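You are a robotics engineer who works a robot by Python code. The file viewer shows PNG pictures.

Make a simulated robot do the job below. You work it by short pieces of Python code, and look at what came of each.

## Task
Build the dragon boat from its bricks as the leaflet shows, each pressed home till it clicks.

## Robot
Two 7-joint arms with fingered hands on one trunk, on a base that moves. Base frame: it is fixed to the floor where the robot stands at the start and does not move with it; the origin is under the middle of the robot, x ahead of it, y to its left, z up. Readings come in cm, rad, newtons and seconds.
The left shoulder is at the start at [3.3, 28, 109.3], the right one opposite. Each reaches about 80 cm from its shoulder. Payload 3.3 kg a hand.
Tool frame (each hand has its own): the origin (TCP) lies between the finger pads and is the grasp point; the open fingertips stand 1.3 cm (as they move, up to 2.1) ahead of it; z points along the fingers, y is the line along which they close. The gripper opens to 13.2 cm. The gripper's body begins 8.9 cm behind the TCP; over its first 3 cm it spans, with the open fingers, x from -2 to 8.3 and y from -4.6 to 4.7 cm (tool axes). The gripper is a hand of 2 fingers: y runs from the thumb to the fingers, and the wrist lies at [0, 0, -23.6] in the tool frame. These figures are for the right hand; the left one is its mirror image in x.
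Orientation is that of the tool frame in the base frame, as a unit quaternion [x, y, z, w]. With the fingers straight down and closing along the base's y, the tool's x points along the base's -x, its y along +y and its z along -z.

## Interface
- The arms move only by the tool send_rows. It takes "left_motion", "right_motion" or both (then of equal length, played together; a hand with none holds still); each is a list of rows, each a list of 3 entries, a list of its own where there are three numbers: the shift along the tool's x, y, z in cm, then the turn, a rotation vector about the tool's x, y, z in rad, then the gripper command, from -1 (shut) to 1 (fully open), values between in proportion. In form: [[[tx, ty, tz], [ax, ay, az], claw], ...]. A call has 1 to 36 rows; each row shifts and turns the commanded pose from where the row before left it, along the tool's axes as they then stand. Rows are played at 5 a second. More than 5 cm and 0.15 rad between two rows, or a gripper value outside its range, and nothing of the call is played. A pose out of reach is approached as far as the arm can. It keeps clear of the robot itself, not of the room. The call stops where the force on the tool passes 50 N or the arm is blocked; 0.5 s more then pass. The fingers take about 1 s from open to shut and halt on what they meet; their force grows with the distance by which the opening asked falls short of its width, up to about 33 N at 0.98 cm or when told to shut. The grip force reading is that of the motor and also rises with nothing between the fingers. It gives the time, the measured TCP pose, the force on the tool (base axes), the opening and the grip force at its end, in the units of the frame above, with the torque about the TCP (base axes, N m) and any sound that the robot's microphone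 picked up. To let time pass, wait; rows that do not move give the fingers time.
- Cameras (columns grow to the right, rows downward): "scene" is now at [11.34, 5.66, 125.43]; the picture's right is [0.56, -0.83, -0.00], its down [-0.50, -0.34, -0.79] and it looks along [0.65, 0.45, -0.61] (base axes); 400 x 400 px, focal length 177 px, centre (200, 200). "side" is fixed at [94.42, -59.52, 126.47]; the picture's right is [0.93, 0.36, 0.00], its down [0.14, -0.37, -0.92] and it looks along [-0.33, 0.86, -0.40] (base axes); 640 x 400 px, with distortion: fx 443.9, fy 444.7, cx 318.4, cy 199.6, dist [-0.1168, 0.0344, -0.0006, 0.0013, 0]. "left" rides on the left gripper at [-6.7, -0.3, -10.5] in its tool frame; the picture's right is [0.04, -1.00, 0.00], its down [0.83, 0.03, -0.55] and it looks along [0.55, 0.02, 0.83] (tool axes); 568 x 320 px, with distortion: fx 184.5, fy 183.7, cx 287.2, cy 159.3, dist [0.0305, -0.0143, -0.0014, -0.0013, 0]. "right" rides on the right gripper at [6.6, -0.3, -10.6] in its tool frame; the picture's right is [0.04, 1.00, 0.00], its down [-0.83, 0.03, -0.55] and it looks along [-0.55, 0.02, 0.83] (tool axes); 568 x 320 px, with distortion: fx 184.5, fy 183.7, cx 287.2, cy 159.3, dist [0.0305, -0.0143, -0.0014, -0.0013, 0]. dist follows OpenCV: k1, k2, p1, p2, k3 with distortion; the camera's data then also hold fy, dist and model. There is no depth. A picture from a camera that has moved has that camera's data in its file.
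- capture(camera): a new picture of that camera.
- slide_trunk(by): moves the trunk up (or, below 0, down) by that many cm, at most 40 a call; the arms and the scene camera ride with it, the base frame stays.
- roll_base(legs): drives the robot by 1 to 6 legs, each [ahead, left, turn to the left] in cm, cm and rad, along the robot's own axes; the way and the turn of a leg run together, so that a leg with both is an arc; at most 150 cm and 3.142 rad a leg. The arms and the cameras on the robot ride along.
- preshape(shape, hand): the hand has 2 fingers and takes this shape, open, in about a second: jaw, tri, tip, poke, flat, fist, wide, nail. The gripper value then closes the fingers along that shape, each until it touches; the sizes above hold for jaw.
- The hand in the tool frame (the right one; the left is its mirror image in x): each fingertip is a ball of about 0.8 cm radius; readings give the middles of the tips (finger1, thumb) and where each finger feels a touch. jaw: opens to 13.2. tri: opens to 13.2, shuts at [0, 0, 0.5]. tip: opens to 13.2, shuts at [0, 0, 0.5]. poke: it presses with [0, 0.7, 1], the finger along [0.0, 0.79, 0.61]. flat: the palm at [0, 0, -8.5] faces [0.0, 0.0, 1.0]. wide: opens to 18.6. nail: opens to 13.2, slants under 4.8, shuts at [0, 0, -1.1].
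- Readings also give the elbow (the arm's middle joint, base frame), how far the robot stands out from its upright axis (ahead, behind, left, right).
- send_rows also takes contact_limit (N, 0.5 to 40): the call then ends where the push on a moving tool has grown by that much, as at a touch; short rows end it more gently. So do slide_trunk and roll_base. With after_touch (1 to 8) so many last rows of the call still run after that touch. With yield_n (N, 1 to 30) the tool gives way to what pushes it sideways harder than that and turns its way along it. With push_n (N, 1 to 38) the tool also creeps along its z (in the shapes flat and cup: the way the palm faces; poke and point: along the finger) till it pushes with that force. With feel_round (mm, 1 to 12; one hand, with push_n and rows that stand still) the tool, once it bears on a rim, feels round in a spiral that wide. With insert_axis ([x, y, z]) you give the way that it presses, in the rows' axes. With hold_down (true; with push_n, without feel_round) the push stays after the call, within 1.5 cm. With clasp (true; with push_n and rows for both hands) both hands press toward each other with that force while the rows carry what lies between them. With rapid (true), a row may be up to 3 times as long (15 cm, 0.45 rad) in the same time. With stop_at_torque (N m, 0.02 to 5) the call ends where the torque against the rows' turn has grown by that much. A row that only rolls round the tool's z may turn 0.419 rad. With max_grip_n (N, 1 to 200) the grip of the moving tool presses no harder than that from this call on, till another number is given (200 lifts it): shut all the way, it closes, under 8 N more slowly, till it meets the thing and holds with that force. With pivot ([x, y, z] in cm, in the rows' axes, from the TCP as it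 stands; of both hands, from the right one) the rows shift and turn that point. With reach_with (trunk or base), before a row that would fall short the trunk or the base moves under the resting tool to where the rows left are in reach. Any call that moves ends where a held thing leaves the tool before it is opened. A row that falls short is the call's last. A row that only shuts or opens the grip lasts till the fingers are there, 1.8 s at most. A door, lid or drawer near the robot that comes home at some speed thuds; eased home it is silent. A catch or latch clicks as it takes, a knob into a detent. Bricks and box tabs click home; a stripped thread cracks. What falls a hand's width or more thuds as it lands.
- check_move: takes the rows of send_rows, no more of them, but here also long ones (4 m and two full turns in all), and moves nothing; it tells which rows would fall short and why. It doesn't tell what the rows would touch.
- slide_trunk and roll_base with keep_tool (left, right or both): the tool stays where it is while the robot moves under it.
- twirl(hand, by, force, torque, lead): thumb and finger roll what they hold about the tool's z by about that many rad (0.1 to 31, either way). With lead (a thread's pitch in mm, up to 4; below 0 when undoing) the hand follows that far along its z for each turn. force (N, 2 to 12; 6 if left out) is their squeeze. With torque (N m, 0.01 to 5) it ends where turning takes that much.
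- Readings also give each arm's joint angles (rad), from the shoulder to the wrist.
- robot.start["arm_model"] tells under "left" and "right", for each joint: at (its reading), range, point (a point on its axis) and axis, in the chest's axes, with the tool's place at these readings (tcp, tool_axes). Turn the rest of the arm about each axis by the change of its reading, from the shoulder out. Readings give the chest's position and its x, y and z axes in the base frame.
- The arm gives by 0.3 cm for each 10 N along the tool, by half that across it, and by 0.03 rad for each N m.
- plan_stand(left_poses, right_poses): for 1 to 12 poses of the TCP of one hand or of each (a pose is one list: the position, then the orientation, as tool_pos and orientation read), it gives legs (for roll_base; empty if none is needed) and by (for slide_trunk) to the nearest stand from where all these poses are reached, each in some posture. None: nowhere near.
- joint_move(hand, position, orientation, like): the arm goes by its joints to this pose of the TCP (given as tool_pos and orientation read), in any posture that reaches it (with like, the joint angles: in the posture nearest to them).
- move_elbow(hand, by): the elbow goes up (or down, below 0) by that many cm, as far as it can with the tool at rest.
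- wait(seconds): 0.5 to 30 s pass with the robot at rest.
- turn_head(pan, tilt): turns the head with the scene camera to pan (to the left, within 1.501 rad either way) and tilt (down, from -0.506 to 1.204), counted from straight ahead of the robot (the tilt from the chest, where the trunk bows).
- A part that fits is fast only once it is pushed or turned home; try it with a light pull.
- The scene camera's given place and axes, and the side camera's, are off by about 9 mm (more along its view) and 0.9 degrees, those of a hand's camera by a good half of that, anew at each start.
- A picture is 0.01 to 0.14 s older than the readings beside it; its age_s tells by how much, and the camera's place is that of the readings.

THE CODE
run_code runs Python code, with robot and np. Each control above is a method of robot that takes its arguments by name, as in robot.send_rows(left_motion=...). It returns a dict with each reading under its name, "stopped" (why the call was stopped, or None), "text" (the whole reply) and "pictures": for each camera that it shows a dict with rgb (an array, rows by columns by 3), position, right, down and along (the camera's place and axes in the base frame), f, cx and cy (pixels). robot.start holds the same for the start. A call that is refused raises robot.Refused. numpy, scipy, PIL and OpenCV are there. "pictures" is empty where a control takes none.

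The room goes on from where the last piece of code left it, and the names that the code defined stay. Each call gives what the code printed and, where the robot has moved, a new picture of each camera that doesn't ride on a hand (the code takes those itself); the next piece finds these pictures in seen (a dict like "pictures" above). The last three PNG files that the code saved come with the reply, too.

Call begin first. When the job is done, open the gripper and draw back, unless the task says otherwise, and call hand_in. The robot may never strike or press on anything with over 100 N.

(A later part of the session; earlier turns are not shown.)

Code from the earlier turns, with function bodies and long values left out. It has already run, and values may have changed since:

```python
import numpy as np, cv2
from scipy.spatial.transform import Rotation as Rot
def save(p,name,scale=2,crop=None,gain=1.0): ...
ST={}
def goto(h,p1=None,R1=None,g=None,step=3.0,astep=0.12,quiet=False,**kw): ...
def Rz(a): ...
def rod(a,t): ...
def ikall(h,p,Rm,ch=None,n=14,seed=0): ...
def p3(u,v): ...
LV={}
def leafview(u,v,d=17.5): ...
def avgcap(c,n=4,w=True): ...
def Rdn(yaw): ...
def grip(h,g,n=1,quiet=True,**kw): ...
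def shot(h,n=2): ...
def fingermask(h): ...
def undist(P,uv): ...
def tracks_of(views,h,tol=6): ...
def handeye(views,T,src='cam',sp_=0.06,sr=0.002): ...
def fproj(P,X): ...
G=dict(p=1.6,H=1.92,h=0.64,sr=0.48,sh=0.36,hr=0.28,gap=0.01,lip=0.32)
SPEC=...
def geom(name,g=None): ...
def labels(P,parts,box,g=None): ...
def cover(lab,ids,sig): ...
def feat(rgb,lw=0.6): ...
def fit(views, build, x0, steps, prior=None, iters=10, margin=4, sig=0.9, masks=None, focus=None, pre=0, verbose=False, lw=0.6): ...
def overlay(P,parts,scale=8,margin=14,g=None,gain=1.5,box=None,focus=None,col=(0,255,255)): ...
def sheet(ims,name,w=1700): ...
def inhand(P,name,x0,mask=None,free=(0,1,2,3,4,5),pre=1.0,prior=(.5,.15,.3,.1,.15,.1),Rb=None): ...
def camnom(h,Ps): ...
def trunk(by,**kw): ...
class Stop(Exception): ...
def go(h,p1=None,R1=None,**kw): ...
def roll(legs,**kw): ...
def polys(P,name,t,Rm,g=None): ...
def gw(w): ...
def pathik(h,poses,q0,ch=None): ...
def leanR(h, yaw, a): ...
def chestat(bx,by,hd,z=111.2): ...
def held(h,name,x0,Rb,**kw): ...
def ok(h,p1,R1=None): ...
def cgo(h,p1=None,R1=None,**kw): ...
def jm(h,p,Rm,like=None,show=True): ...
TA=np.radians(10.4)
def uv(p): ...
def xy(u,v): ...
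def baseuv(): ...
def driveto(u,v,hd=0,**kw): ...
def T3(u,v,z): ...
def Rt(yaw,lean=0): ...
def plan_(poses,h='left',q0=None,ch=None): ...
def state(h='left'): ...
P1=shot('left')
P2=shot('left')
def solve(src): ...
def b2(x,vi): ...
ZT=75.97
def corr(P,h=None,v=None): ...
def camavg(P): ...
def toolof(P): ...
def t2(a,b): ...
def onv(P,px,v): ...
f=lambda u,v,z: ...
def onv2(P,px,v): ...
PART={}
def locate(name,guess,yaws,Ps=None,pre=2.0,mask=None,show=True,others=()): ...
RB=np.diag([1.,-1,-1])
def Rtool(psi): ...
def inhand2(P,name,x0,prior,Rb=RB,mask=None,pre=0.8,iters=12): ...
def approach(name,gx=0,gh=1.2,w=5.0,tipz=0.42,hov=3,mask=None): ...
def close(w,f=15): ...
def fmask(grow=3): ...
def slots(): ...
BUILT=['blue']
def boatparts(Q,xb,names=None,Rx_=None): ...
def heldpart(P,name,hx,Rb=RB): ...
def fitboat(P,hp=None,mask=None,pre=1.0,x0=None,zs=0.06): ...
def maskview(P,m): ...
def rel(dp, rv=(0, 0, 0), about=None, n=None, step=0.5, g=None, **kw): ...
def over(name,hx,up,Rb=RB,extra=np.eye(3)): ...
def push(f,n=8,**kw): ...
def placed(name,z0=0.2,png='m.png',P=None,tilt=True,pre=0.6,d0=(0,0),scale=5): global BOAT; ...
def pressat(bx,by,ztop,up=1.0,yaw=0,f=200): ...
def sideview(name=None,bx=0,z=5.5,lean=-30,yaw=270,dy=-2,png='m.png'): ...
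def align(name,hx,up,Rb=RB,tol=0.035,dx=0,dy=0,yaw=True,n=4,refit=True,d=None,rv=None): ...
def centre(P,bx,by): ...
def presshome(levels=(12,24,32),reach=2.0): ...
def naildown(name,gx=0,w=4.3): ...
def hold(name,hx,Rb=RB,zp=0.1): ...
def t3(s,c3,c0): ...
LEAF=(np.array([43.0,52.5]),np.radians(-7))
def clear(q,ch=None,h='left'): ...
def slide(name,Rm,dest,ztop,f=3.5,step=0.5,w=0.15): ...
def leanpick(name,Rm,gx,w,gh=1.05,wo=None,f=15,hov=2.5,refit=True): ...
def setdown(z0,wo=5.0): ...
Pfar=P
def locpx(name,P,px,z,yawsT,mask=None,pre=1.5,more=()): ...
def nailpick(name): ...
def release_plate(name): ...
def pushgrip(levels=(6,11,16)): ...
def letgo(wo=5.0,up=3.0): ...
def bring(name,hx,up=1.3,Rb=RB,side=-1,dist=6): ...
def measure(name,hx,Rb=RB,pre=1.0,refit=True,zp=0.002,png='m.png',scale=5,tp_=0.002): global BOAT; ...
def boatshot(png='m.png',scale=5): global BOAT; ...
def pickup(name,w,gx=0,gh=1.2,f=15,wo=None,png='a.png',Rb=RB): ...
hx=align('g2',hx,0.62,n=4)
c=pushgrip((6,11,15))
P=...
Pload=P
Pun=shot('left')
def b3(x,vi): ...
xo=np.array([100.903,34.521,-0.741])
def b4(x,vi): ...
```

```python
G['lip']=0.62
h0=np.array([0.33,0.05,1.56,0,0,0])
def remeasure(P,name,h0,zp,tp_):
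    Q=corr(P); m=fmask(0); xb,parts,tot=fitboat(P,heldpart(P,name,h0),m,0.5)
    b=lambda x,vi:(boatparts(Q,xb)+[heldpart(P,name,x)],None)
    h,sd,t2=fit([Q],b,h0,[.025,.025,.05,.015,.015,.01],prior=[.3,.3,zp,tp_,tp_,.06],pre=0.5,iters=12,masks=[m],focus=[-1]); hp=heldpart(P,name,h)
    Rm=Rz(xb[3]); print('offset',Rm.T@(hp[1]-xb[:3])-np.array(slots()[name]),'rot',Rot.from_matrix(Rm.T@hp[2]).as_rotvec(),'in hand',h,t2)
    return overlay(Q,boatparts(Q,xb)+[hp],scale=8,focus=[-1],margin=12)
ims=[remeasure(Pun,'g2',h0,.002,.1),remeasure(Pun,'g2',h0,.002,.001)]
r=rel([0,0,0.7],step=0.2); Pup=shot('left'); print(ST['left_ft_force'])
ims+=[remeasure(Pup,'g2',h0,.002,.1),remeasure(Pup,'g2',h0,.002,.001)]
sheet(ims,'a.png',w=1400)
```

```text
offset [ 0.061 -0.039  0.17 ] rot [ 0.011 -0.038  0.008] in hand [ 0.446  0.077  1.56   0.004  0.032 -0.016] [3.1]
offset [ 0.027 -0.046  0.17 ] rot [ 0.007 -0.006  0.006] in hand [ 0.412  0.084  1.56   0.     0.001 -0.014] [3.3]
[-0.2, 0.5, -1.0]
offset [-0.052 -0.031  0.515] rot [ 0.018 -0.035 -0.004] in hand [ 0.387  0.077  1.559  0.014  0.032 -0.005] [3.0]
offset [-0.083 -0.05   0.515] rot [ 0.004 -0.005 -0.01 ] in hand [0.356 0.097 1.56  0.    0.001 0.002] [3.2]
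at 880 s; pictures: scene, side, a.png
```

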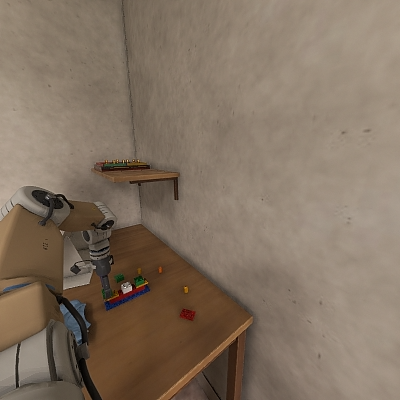

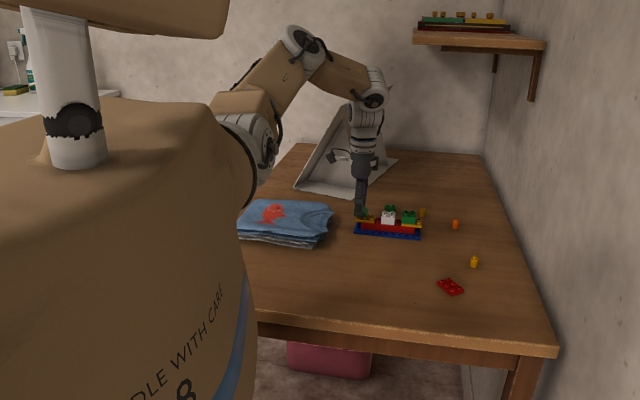

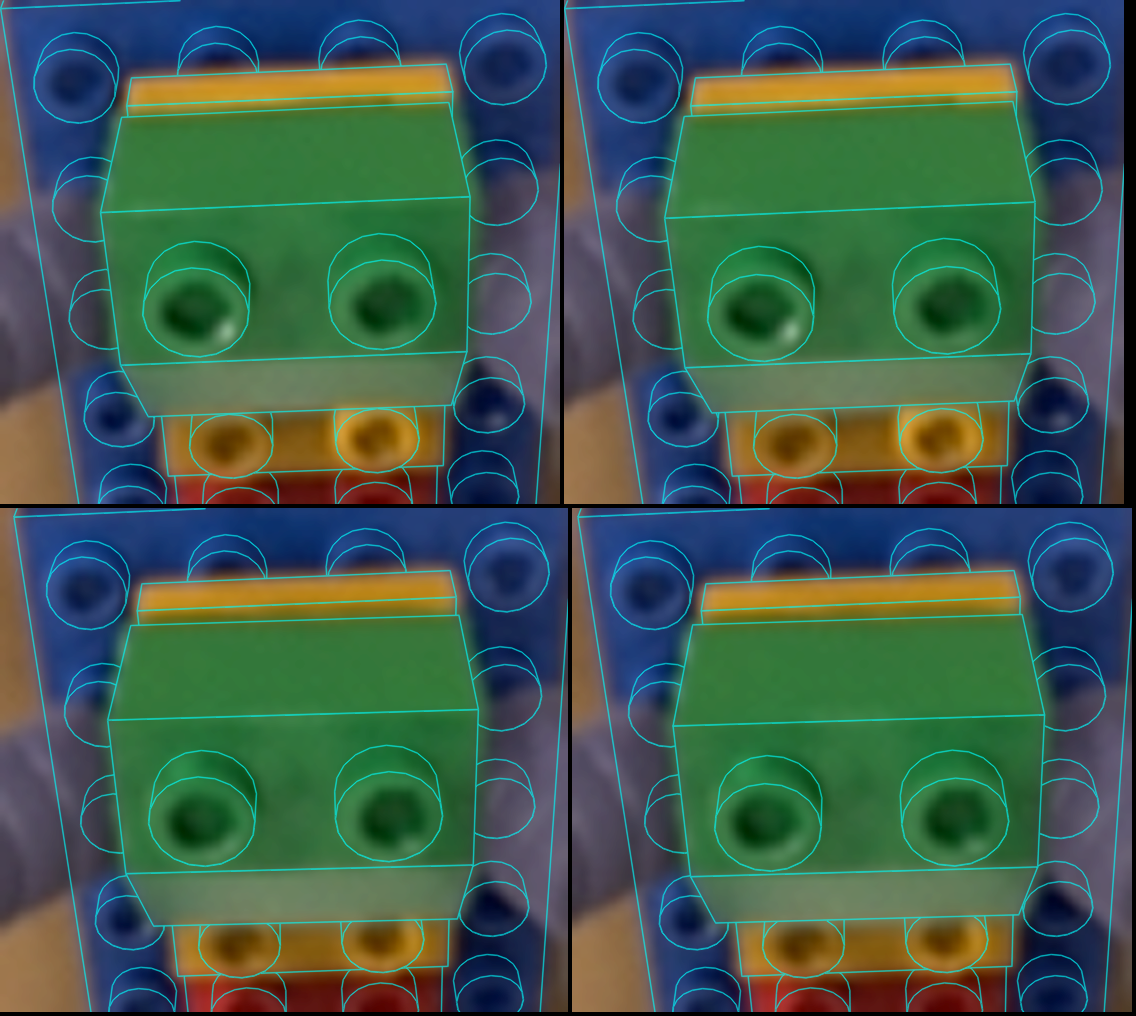

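```python
hx=np.array([0.356,0.097,1.56,0,0,0.002])
hx=align('g2',hx,0.52,n=3,dx=0.01)
r=rel([0,0,-0.7],step=0.05,contact_limit=2.5)
Pt=shot('left'); im=remeasure(Pt,'g2',hx,.002,.001); print(ST['left_ft_force'])
c=pushgrip((6,11,15,20))
Pt2=shot('left'); im2=remeasure(Pt2,'g2',hx,.002,.001); sheet([im,im2],'a.png')
```

```text
g2 offset from slot [-0.077 -0.055  0.512] rot [ 0.005 -0.008 -0.01 ] | boat [74.984 35.934 76.02   0.159] | in hand [0.36  0.098 1.559 0.001 0.004 0.001] [4.0]
g2 offset from slot [ 0.015 -0.007  0.457] rot [ 0.005 -0.01   0.001] | boat [75.003 36.111 76.002  0.161] | in hand [ 0.359  0.097  1.559  0.002  0.007 -0.002] [4.0]
t=884.1 stopped=stopped in row 8 (left hand): the force on the tool changed by as much as was asked; the commanded pose now lies on the row's line, as far along as the tool got
  left p=[68.3, 35.0, 80.9] q=[0.997, 0.08, 0.0, -0.002] F=[-0.3, 0.6, 1.4] T=[0.03, 0.02, 0.0] w=2.95 gf=20.2
  | left_touch: [[0.01, 1.53, 0.39], [0.01, -1.43, 0.34]]
  | left joints allow a turn about the tool's z of: [4.014, -3.665]
  | stopped in row 8 (left hand): the force on the tool changed by as much as was asked; the commanded pose now lies on the row's line, as far along as the tool got
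offset [ 0.048 -0.07   0.234] rot [ 0.004 -0.01   0.001] in hand [ 0.365  0.094  1.558  0.002  0.008 -0.001] [3.1]
[0.0, 1.0, 1.4]
t=886.5 stopped=None
  left p=[68.52, 35.0, 80.71] q=[0.997, 0.08, 0.001, -0.003] F=[0.4, -0.5, 5.7] T=[0.0, 0.02, 0.02] w=2.95 gf=19.8
  | left_mean force: [0.61, -0.05, 4.49]
  | left_touch: [[-0.03, 1.61, 0.4], [0.0, -1.48, 0.38]]
  | right_mean force: [-0.06, 0.16, -0.07]
  | left joints allow a turn about the tool's z of: [4.014, -3.665]
  dz -0.19 [[0.03, 2.06, 0.41], [0.01, -1.98, 0.28]]
t=888.4 stopped=None
  left p=[68.53, 35.0, 80.4] q=[0.997, 0.079, 0.003, -0.002] F=[0.5, 0.0, 10.5] T=[-0.01, 0.0, -0.01] w=2.93 gf=19.8
  | left_mean force: [0.24, 0.09, 8.26]
  | left_touch: [[0.01, 1.68, 0.43], [-0.04, -1.45, 0.33]]
  | right_mean force: [-0.15, 0.05, -0.01]
  | left joints allow a turn about the tool's z of: [4.014, -3.665]
  | heard: click
  dz -0.31 [[0.03, 2.06, 0.41], [0.01, -1.98, 0.28]]
CLICK
offset [ 0.232  0.006 -0.249] rot [ 0.008 -0.012  0.013] in hand [ 0.444  0.088  1.558  0.002  0.008 -0.016] [3.3]
at 889 s; pictures: scene, side, m.png, a.png
```

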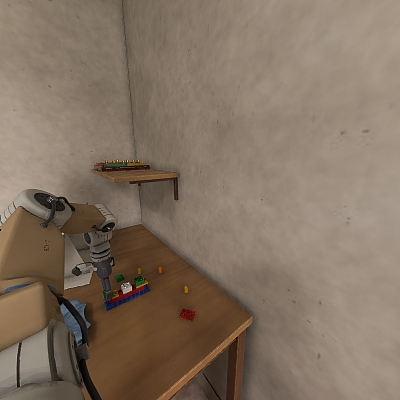

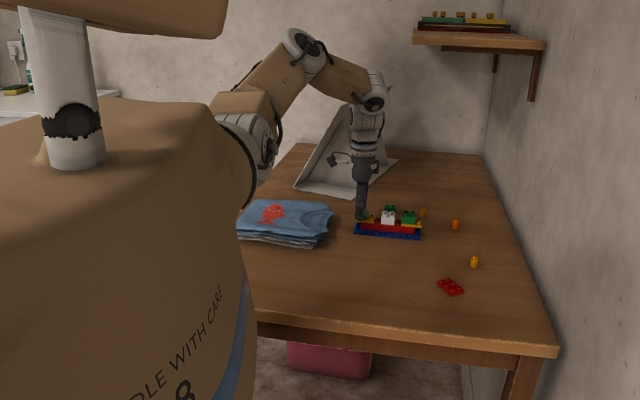

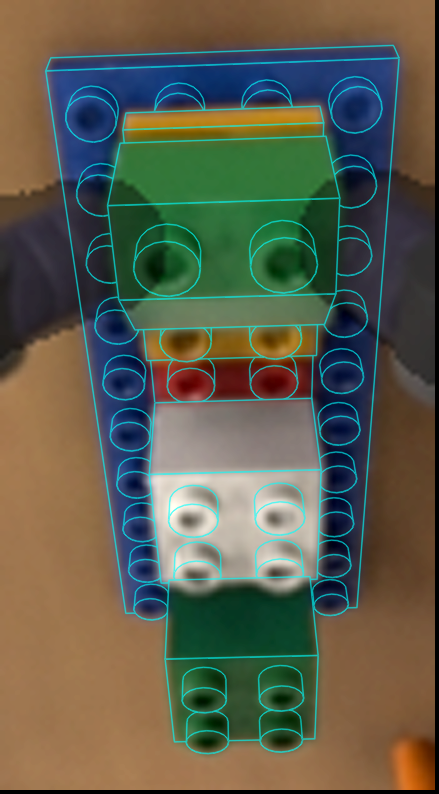

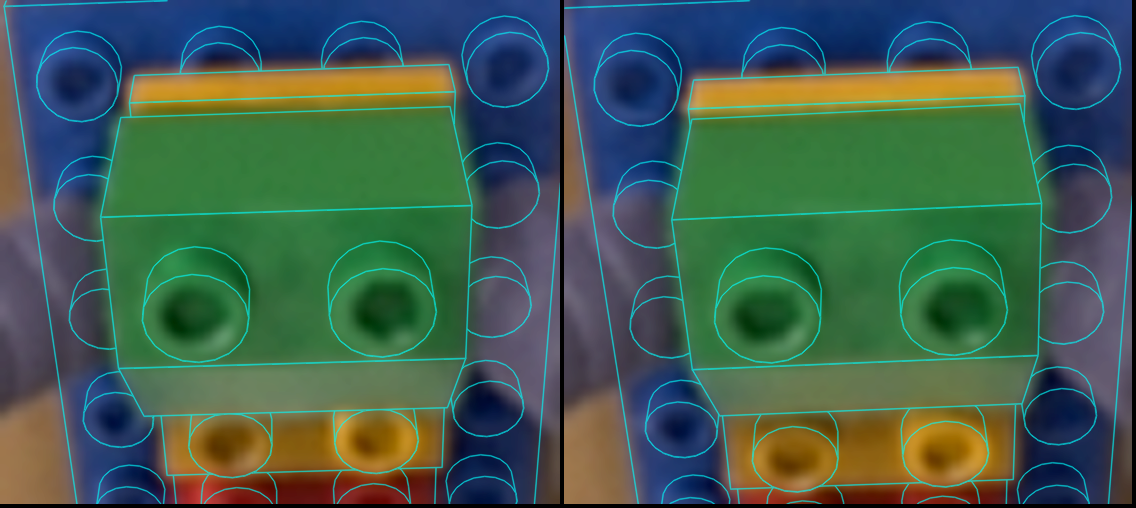

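```python
letgo(); BUILT.append('g2'); rel([0,0,1.5],step=1)
sideview(None,bx=-1,z=7.5,lean=-35,dy=0.5); boatshot()
state()
import inspect
```

```text
F [1.4, 0.2, 5.6]
boat [74.995 36.034 76.012  0.16 ] [4.9]
uv [39.98 35.93] 83.5 q [0.482, 1.813, -0.648, 1.766, -1.363, -0.429, 1.655] clear (8.2, 'shirt') w 13.14
at 898 s; pictures: scene, side, m.png
```

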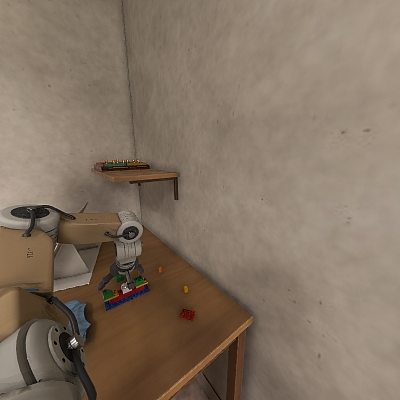

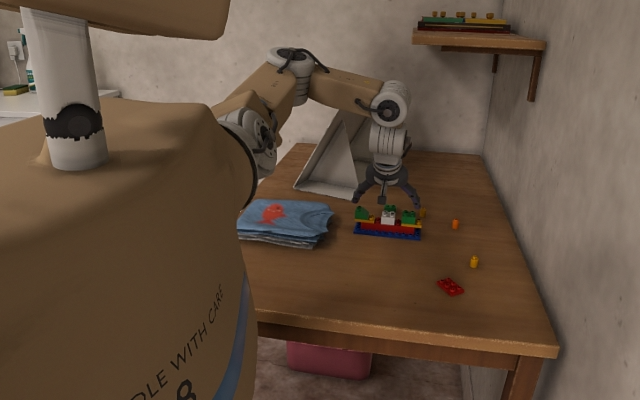

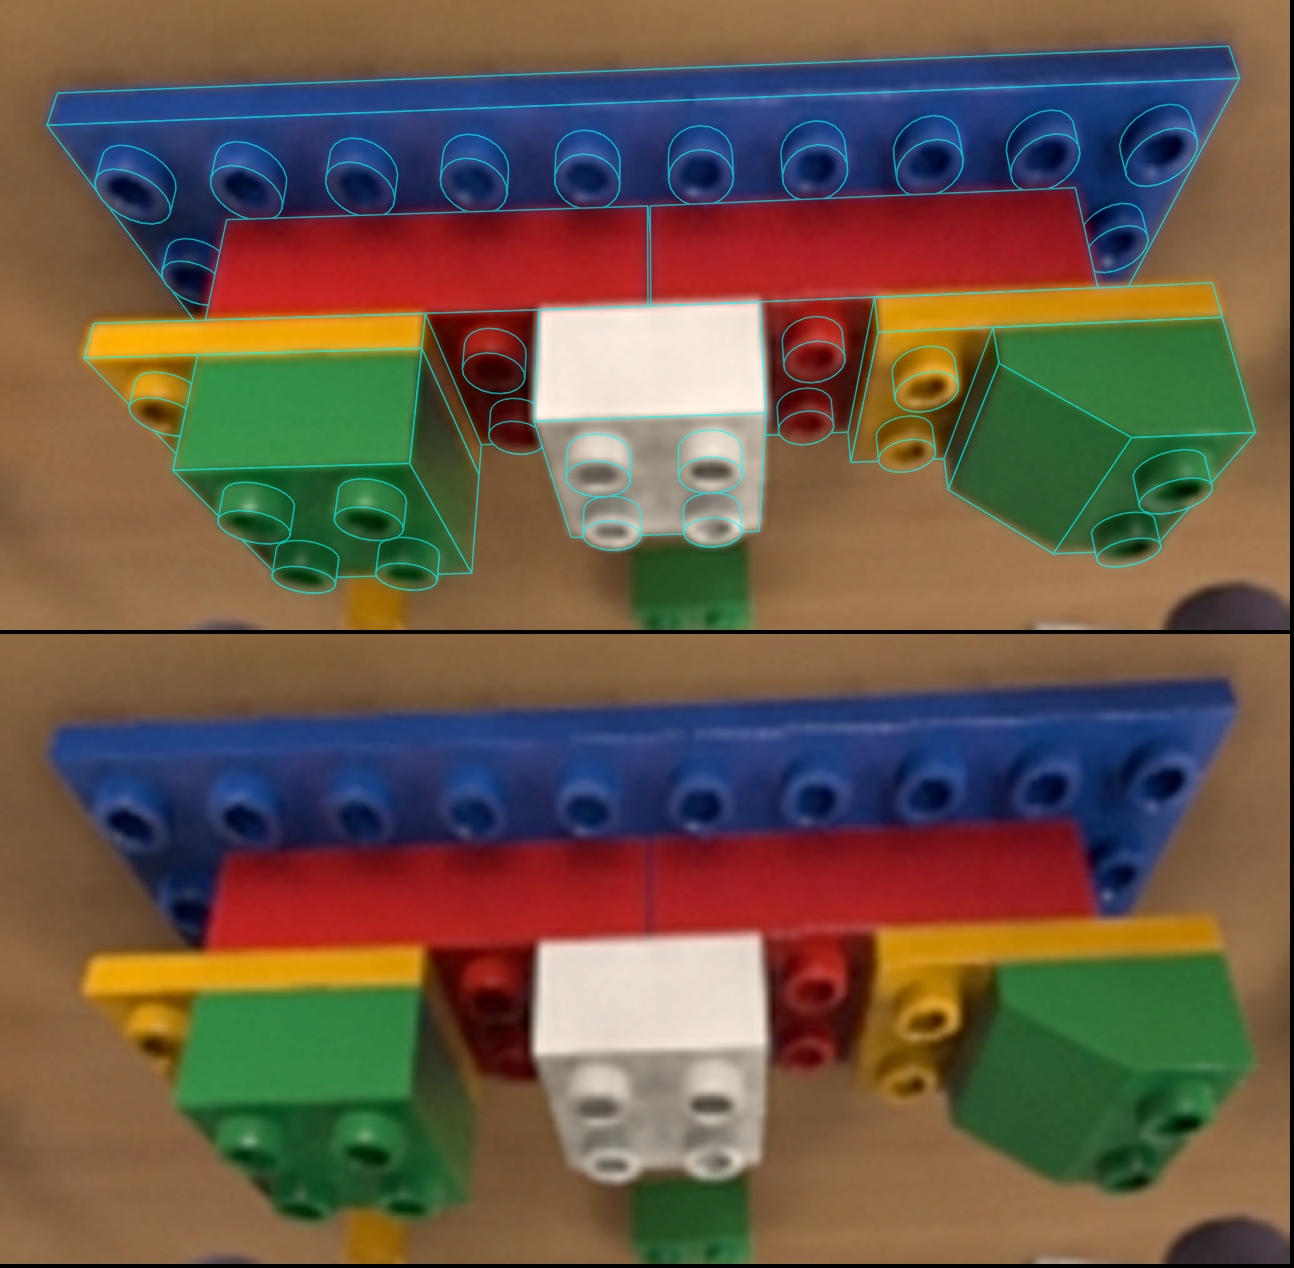

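```python
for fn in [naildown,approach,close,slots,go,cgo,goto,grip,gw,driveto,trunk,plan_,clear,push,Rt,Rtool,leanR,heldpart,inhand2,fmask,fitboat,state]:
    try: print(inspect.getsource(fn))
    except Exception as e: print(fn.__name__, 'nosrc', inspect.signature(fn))
print(SPEC); print(G); print(RB); print(slots()); print({k:(uv(v),np.degrees(v[2]-TA)) for k,v in PART.items()})
```

```text
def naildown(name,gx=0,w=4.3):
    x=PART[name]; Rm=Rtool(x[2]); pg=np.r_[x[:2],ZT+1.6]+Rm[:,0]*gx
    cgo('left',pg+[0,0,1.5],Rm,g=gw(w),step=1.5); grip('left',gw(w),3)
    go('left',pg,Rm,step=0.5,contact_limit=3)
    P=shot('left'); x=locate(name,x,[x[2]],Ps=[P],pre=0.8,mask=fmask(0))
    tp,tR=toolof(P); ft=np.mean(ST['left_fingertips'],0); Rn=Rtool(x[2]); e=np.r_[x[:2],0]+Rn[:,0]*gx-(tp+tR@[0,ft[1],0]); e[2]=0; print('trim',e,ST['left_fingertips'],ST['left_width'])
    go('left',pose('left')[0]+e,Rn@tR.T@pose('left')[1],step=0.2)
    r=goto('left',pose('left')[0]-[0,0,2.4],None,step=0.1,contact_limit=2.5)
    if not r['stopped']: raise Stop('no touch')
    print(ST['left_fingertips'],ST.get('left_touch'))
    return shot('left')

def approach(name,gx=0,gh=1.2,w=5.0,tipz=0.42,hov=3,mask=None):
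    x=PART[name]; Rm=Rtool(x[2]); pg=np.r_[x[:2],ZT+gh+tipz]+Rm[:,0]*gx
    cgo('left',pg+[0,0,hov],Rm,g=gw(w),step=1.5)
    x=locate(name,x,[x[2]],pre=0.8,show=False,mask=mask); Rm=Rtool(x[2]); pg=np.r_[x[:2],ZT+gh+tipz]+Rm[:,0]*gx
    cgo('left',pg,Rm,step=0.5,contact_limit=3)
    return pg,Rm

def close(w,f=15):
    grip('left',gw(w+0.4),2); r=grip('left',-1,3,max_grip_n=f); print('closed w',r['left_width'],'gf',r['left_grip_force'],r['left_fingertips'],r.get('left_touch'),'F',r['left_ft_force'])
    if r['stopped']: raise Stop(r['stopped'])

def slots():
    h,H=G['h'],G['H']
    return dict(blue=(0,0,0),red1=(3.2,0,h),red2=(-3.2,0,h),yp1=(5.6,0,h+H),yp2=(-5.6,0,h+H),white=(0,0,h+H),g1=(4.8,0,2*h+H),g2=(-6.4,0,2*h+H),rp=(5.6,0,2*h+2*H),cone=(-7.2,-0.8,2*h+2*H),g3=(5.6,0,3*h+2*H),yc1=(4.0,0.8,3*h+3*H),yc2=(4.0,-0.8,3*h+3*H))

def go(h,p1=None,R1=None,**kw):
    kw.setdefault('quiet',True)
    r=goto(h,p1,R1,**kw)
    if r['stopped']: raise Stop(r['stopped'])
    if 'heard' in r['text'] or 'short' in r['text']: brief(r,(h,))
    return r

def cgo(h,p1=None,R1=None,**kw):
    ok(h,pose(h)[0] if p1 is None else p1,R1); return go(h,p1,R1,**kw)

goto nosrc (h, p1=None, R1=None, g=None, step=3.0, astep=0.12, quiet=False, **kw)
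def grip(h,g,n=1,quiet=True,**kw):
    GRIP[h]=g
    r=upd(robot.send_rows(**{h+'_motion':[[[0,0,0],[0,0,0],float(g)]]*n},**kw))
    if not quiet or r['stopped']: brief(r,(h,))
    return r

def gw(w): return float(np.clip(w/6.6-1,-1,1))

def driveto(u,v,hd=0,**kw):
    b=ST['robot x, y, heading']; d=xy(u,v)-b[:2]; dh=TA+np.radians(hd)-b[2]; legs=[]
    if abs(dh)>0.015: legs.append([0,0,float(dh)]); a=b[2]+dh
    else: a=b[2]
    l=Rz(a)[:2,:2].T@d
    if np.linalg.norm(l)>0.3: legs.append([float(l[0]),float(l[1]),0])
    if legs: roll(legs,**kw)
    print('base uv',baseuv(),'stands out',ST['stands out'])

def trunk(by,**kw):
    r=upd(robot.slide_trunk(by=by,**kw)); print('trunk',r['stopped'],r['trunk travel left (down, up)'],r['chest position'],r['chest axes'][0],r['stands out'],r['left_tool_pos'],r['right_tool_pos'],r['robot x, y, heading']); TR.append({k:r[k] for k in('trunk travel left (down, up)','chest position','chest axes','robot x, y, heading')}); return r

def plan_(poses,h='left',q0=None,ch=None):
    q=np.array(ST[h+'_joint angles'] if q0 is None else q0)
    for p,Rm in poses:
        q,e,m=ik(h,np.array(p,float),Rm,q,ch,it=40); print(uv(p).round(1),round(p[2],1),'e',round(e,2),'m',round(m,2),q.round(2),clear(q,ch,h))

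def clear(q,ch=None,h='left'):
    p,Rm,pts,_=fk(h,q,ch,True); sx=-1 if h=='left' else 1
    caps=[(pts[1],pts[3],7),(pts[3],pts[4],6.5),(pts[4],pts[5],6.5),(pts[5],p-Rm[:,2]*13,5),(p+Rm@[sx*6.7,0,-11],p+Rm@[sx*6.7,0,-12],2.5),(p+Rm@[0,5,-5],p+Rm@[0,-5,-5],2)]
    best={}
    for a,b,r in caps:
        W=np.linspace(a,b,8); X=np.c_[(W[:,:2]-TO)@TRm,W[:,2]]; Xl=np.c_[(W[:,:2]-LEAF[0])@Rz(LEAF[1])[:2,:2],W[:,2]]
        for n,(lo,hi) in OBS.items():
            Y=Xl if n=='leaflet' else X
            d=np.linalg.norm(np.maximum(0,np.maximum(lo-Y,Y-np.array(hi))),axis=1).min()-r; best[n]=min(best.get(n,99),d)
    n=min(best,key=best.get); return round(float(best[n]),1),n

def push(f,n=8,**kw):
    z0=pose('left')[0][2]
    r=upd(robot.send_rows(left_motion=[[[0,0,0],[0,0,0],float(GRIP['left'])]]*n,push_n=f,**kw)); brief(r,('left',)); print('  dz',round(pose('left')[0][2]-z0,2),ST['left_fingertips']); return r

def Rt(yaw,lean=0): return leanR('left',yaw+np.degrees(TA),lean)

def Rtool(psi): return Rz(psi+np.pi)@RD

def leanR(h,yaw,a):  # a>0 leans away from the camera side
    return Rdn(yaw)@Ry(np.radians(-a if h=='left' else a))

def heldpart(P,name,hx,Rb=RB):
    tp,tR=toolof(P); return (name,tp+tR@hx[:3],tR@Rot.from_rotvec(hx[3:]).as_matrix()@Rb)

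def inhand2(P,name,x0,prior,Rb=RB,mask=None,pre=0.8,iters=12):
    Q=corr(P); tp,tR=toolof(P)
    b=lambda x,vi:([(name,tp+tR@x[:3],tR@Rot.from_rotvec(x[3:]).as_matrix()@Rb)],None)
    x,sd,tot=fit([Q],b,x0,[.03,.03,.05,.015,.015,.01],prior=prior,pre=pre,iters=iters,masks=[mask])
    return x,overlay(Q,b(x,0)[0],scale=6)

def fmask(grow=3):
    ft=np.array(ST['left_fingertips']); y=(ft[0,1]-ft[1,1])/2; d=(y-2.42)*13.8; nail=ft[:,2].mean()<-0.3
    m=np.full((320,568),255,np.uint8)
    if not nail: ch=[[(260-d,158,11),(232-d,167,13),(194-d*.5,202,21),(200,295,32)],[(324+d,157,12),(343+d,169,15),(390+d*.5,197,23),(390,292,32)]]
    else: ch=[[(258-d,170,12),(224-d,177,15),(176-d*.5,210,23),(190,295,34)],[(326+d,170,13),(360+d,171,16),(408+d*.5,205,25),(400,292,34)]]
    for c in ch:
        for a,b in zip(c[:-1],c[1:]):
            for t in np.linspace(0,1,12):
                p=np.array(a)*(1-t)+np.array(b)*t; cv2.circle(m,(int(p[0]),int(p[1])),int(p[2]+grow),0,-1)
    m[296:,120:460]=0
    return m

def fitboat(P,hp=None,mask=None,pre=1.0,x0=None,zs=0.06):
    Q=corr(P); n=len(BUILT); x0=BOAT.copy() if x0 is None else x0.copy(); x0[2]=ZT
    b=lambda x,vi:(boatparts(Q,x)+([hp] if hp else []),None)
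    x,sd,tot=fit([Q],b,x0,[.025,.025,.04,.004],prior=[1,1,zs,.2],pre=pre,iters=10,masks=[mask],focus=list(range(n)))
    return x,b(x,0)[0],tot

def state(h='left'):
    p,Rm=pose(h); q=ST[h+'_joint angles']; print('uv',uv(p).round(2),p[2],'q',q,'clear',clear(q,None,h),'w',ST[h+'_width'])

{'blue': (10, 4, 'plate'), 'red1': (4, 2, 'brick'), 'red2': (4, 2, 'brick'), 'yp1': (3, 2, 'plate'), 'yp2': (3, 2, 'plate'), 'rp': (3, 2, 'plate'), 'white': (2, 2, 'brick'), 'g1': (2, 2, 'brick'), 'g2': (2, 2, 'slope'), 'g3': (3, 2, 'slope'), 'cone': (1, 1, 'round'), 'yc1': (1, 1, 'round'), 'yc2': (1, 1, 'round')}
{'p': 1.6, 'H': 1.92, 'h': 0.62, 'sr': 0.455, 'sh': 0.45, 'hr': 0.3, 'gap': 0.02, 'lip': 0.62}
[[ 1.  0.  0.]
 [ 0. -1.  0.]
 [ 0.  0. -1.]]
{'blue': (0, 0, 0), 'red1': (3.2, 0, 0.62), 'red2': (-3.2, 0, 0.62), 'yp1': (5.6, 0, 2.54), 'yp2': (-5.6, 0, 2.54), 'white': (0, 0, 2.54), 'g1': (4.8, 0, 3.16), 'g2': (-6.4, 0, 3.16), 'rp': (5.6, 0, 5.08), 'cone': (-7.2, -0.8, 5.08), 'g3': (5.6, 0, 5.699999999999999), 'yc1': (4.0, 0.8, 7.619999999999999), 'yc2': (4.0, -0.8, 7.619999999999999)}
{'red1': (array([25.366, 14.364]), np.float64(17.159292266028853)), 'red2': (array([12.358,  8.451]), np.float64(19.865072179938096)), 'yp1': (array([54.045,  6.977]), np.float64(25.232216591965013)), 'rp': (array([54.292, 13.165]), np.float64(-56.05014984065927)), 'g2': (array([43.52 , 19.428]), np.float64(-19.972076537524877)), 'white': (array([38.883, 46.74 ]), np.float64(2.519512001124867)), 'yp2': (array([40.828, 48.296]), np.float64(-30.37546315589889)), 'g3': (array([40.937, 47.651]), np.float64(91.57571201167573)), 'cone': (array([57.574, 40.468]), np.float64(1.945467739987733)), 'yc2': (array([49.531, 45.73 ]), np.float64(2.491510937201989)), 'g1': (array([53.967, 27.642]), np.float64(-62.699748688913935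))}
at 898 s; pictures: none, as the robot has not moved
```

View /workdir/runs/start0/look.png

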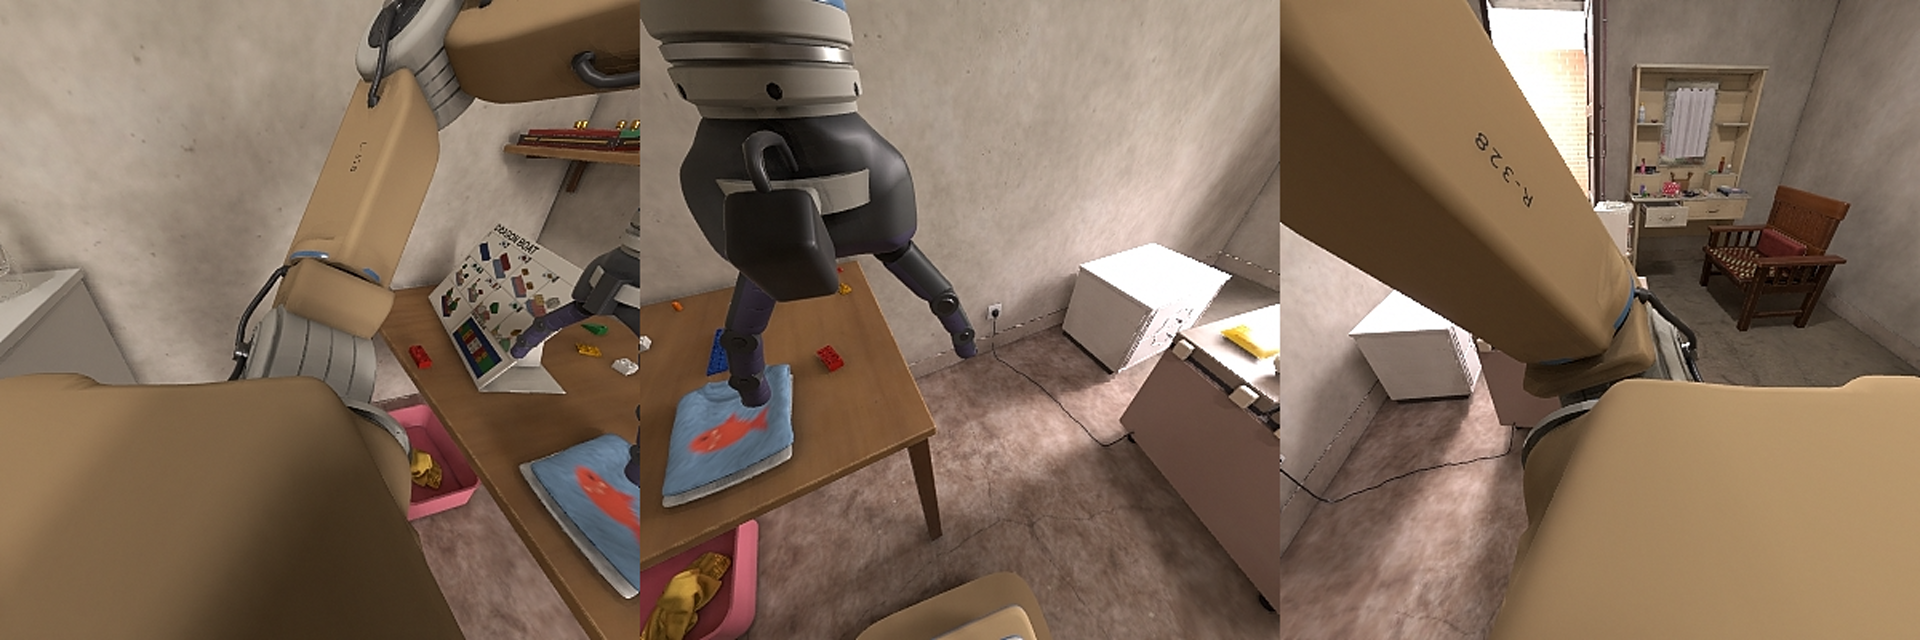

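View /workdir/runs/start0/r.png

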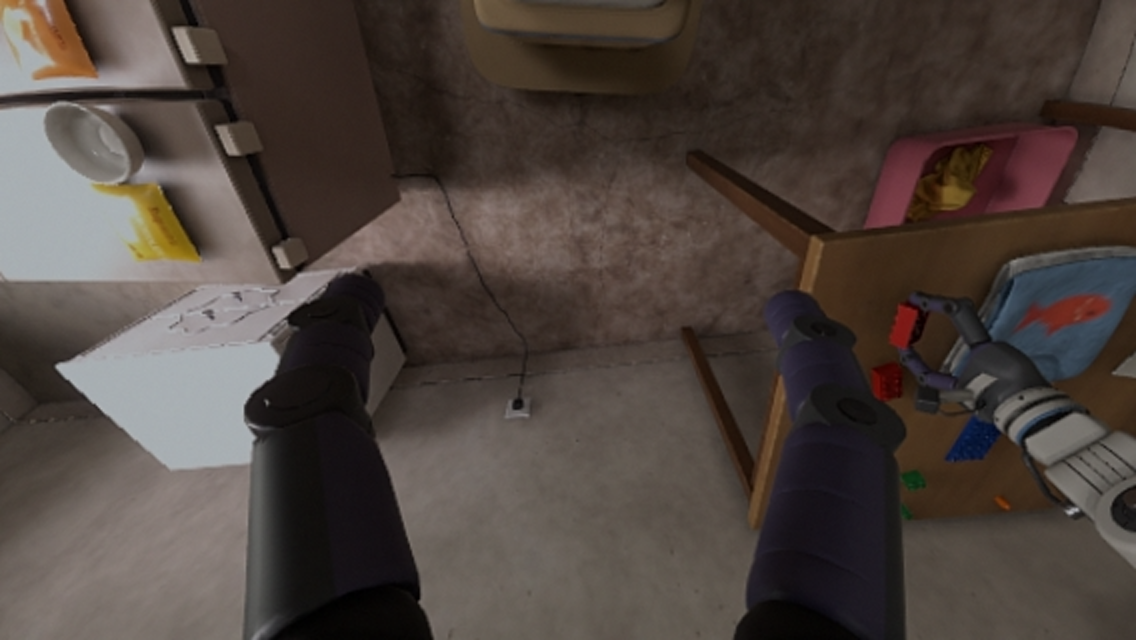

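```python
import os
from PIL import Image
fs=sorted(os.listdir('pics')); print(len(fs),fs[:10])
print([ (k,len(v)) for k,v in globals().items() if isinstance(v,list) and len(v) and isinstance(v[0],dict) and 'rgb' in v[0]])
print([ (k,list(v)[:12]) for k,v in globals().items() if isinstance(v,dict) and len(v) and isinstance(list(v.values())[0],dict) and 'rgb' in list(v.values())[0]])
print(LEAF)
ims=[]
for k in ['L','R','L0','L1','L2','P0','P1','Pa','Pb','P2','A','B']:
    im=cv2.resize(np.ascontiguousarray(globals()[k]['rgb']),(426,240)); cv2.putText(im,k,(5,25),0,0.9,(255,255,0),2); ims.append(im)
Image.fromarray(np.vstack([np.hstack(ims[i*3:i*3+3]) for i in range(4)])).save('c.png')
```

```text
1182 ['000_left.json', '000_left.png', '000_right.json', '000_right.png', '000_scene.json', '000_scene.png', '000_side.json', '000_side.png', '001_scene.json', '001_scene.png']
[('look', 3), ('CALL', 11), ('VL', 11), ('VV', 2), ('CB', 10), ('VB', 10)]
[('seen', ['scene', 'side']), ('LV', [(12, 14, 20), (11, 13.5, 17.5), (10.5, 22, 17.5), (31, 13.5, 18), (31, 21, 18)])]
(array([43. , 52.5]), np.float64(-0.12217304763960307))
at 898 s; pictures: c.png
```

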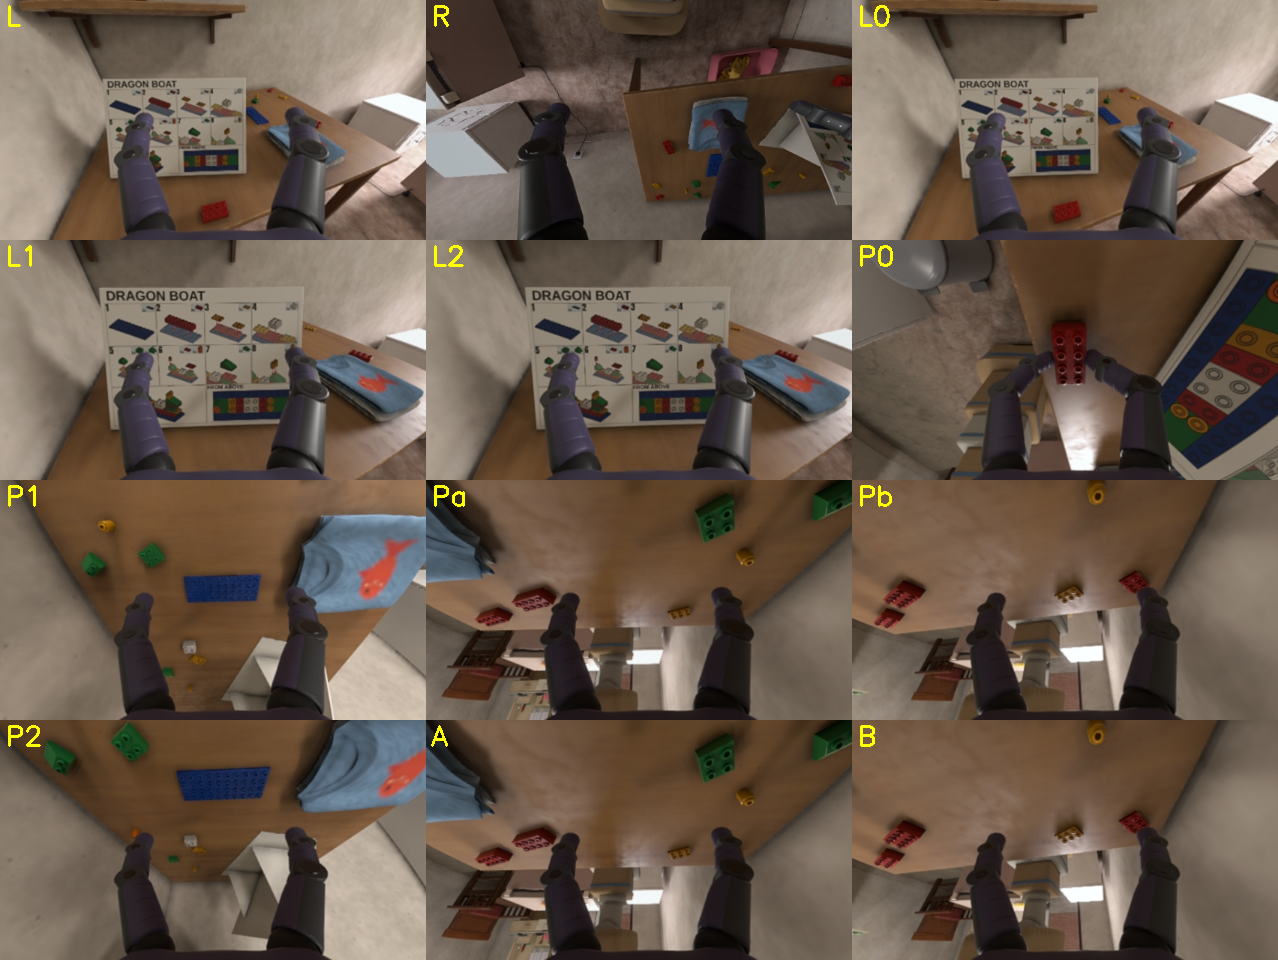

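```python
ks=list(LV)
for k,f in zip([ks[2],ks[3],ks[4]],['a.png','b.png','c.png']):
    Image.fromarray(cv2.resize(np.ascontiguousarray(LV[k]['rgb']),None,fx=3,fy=3,interpolation=cv2.INTER_CUBIC)).save(f)
```

```text
at 898 s; pictures: a.png, b.png, c.png
```

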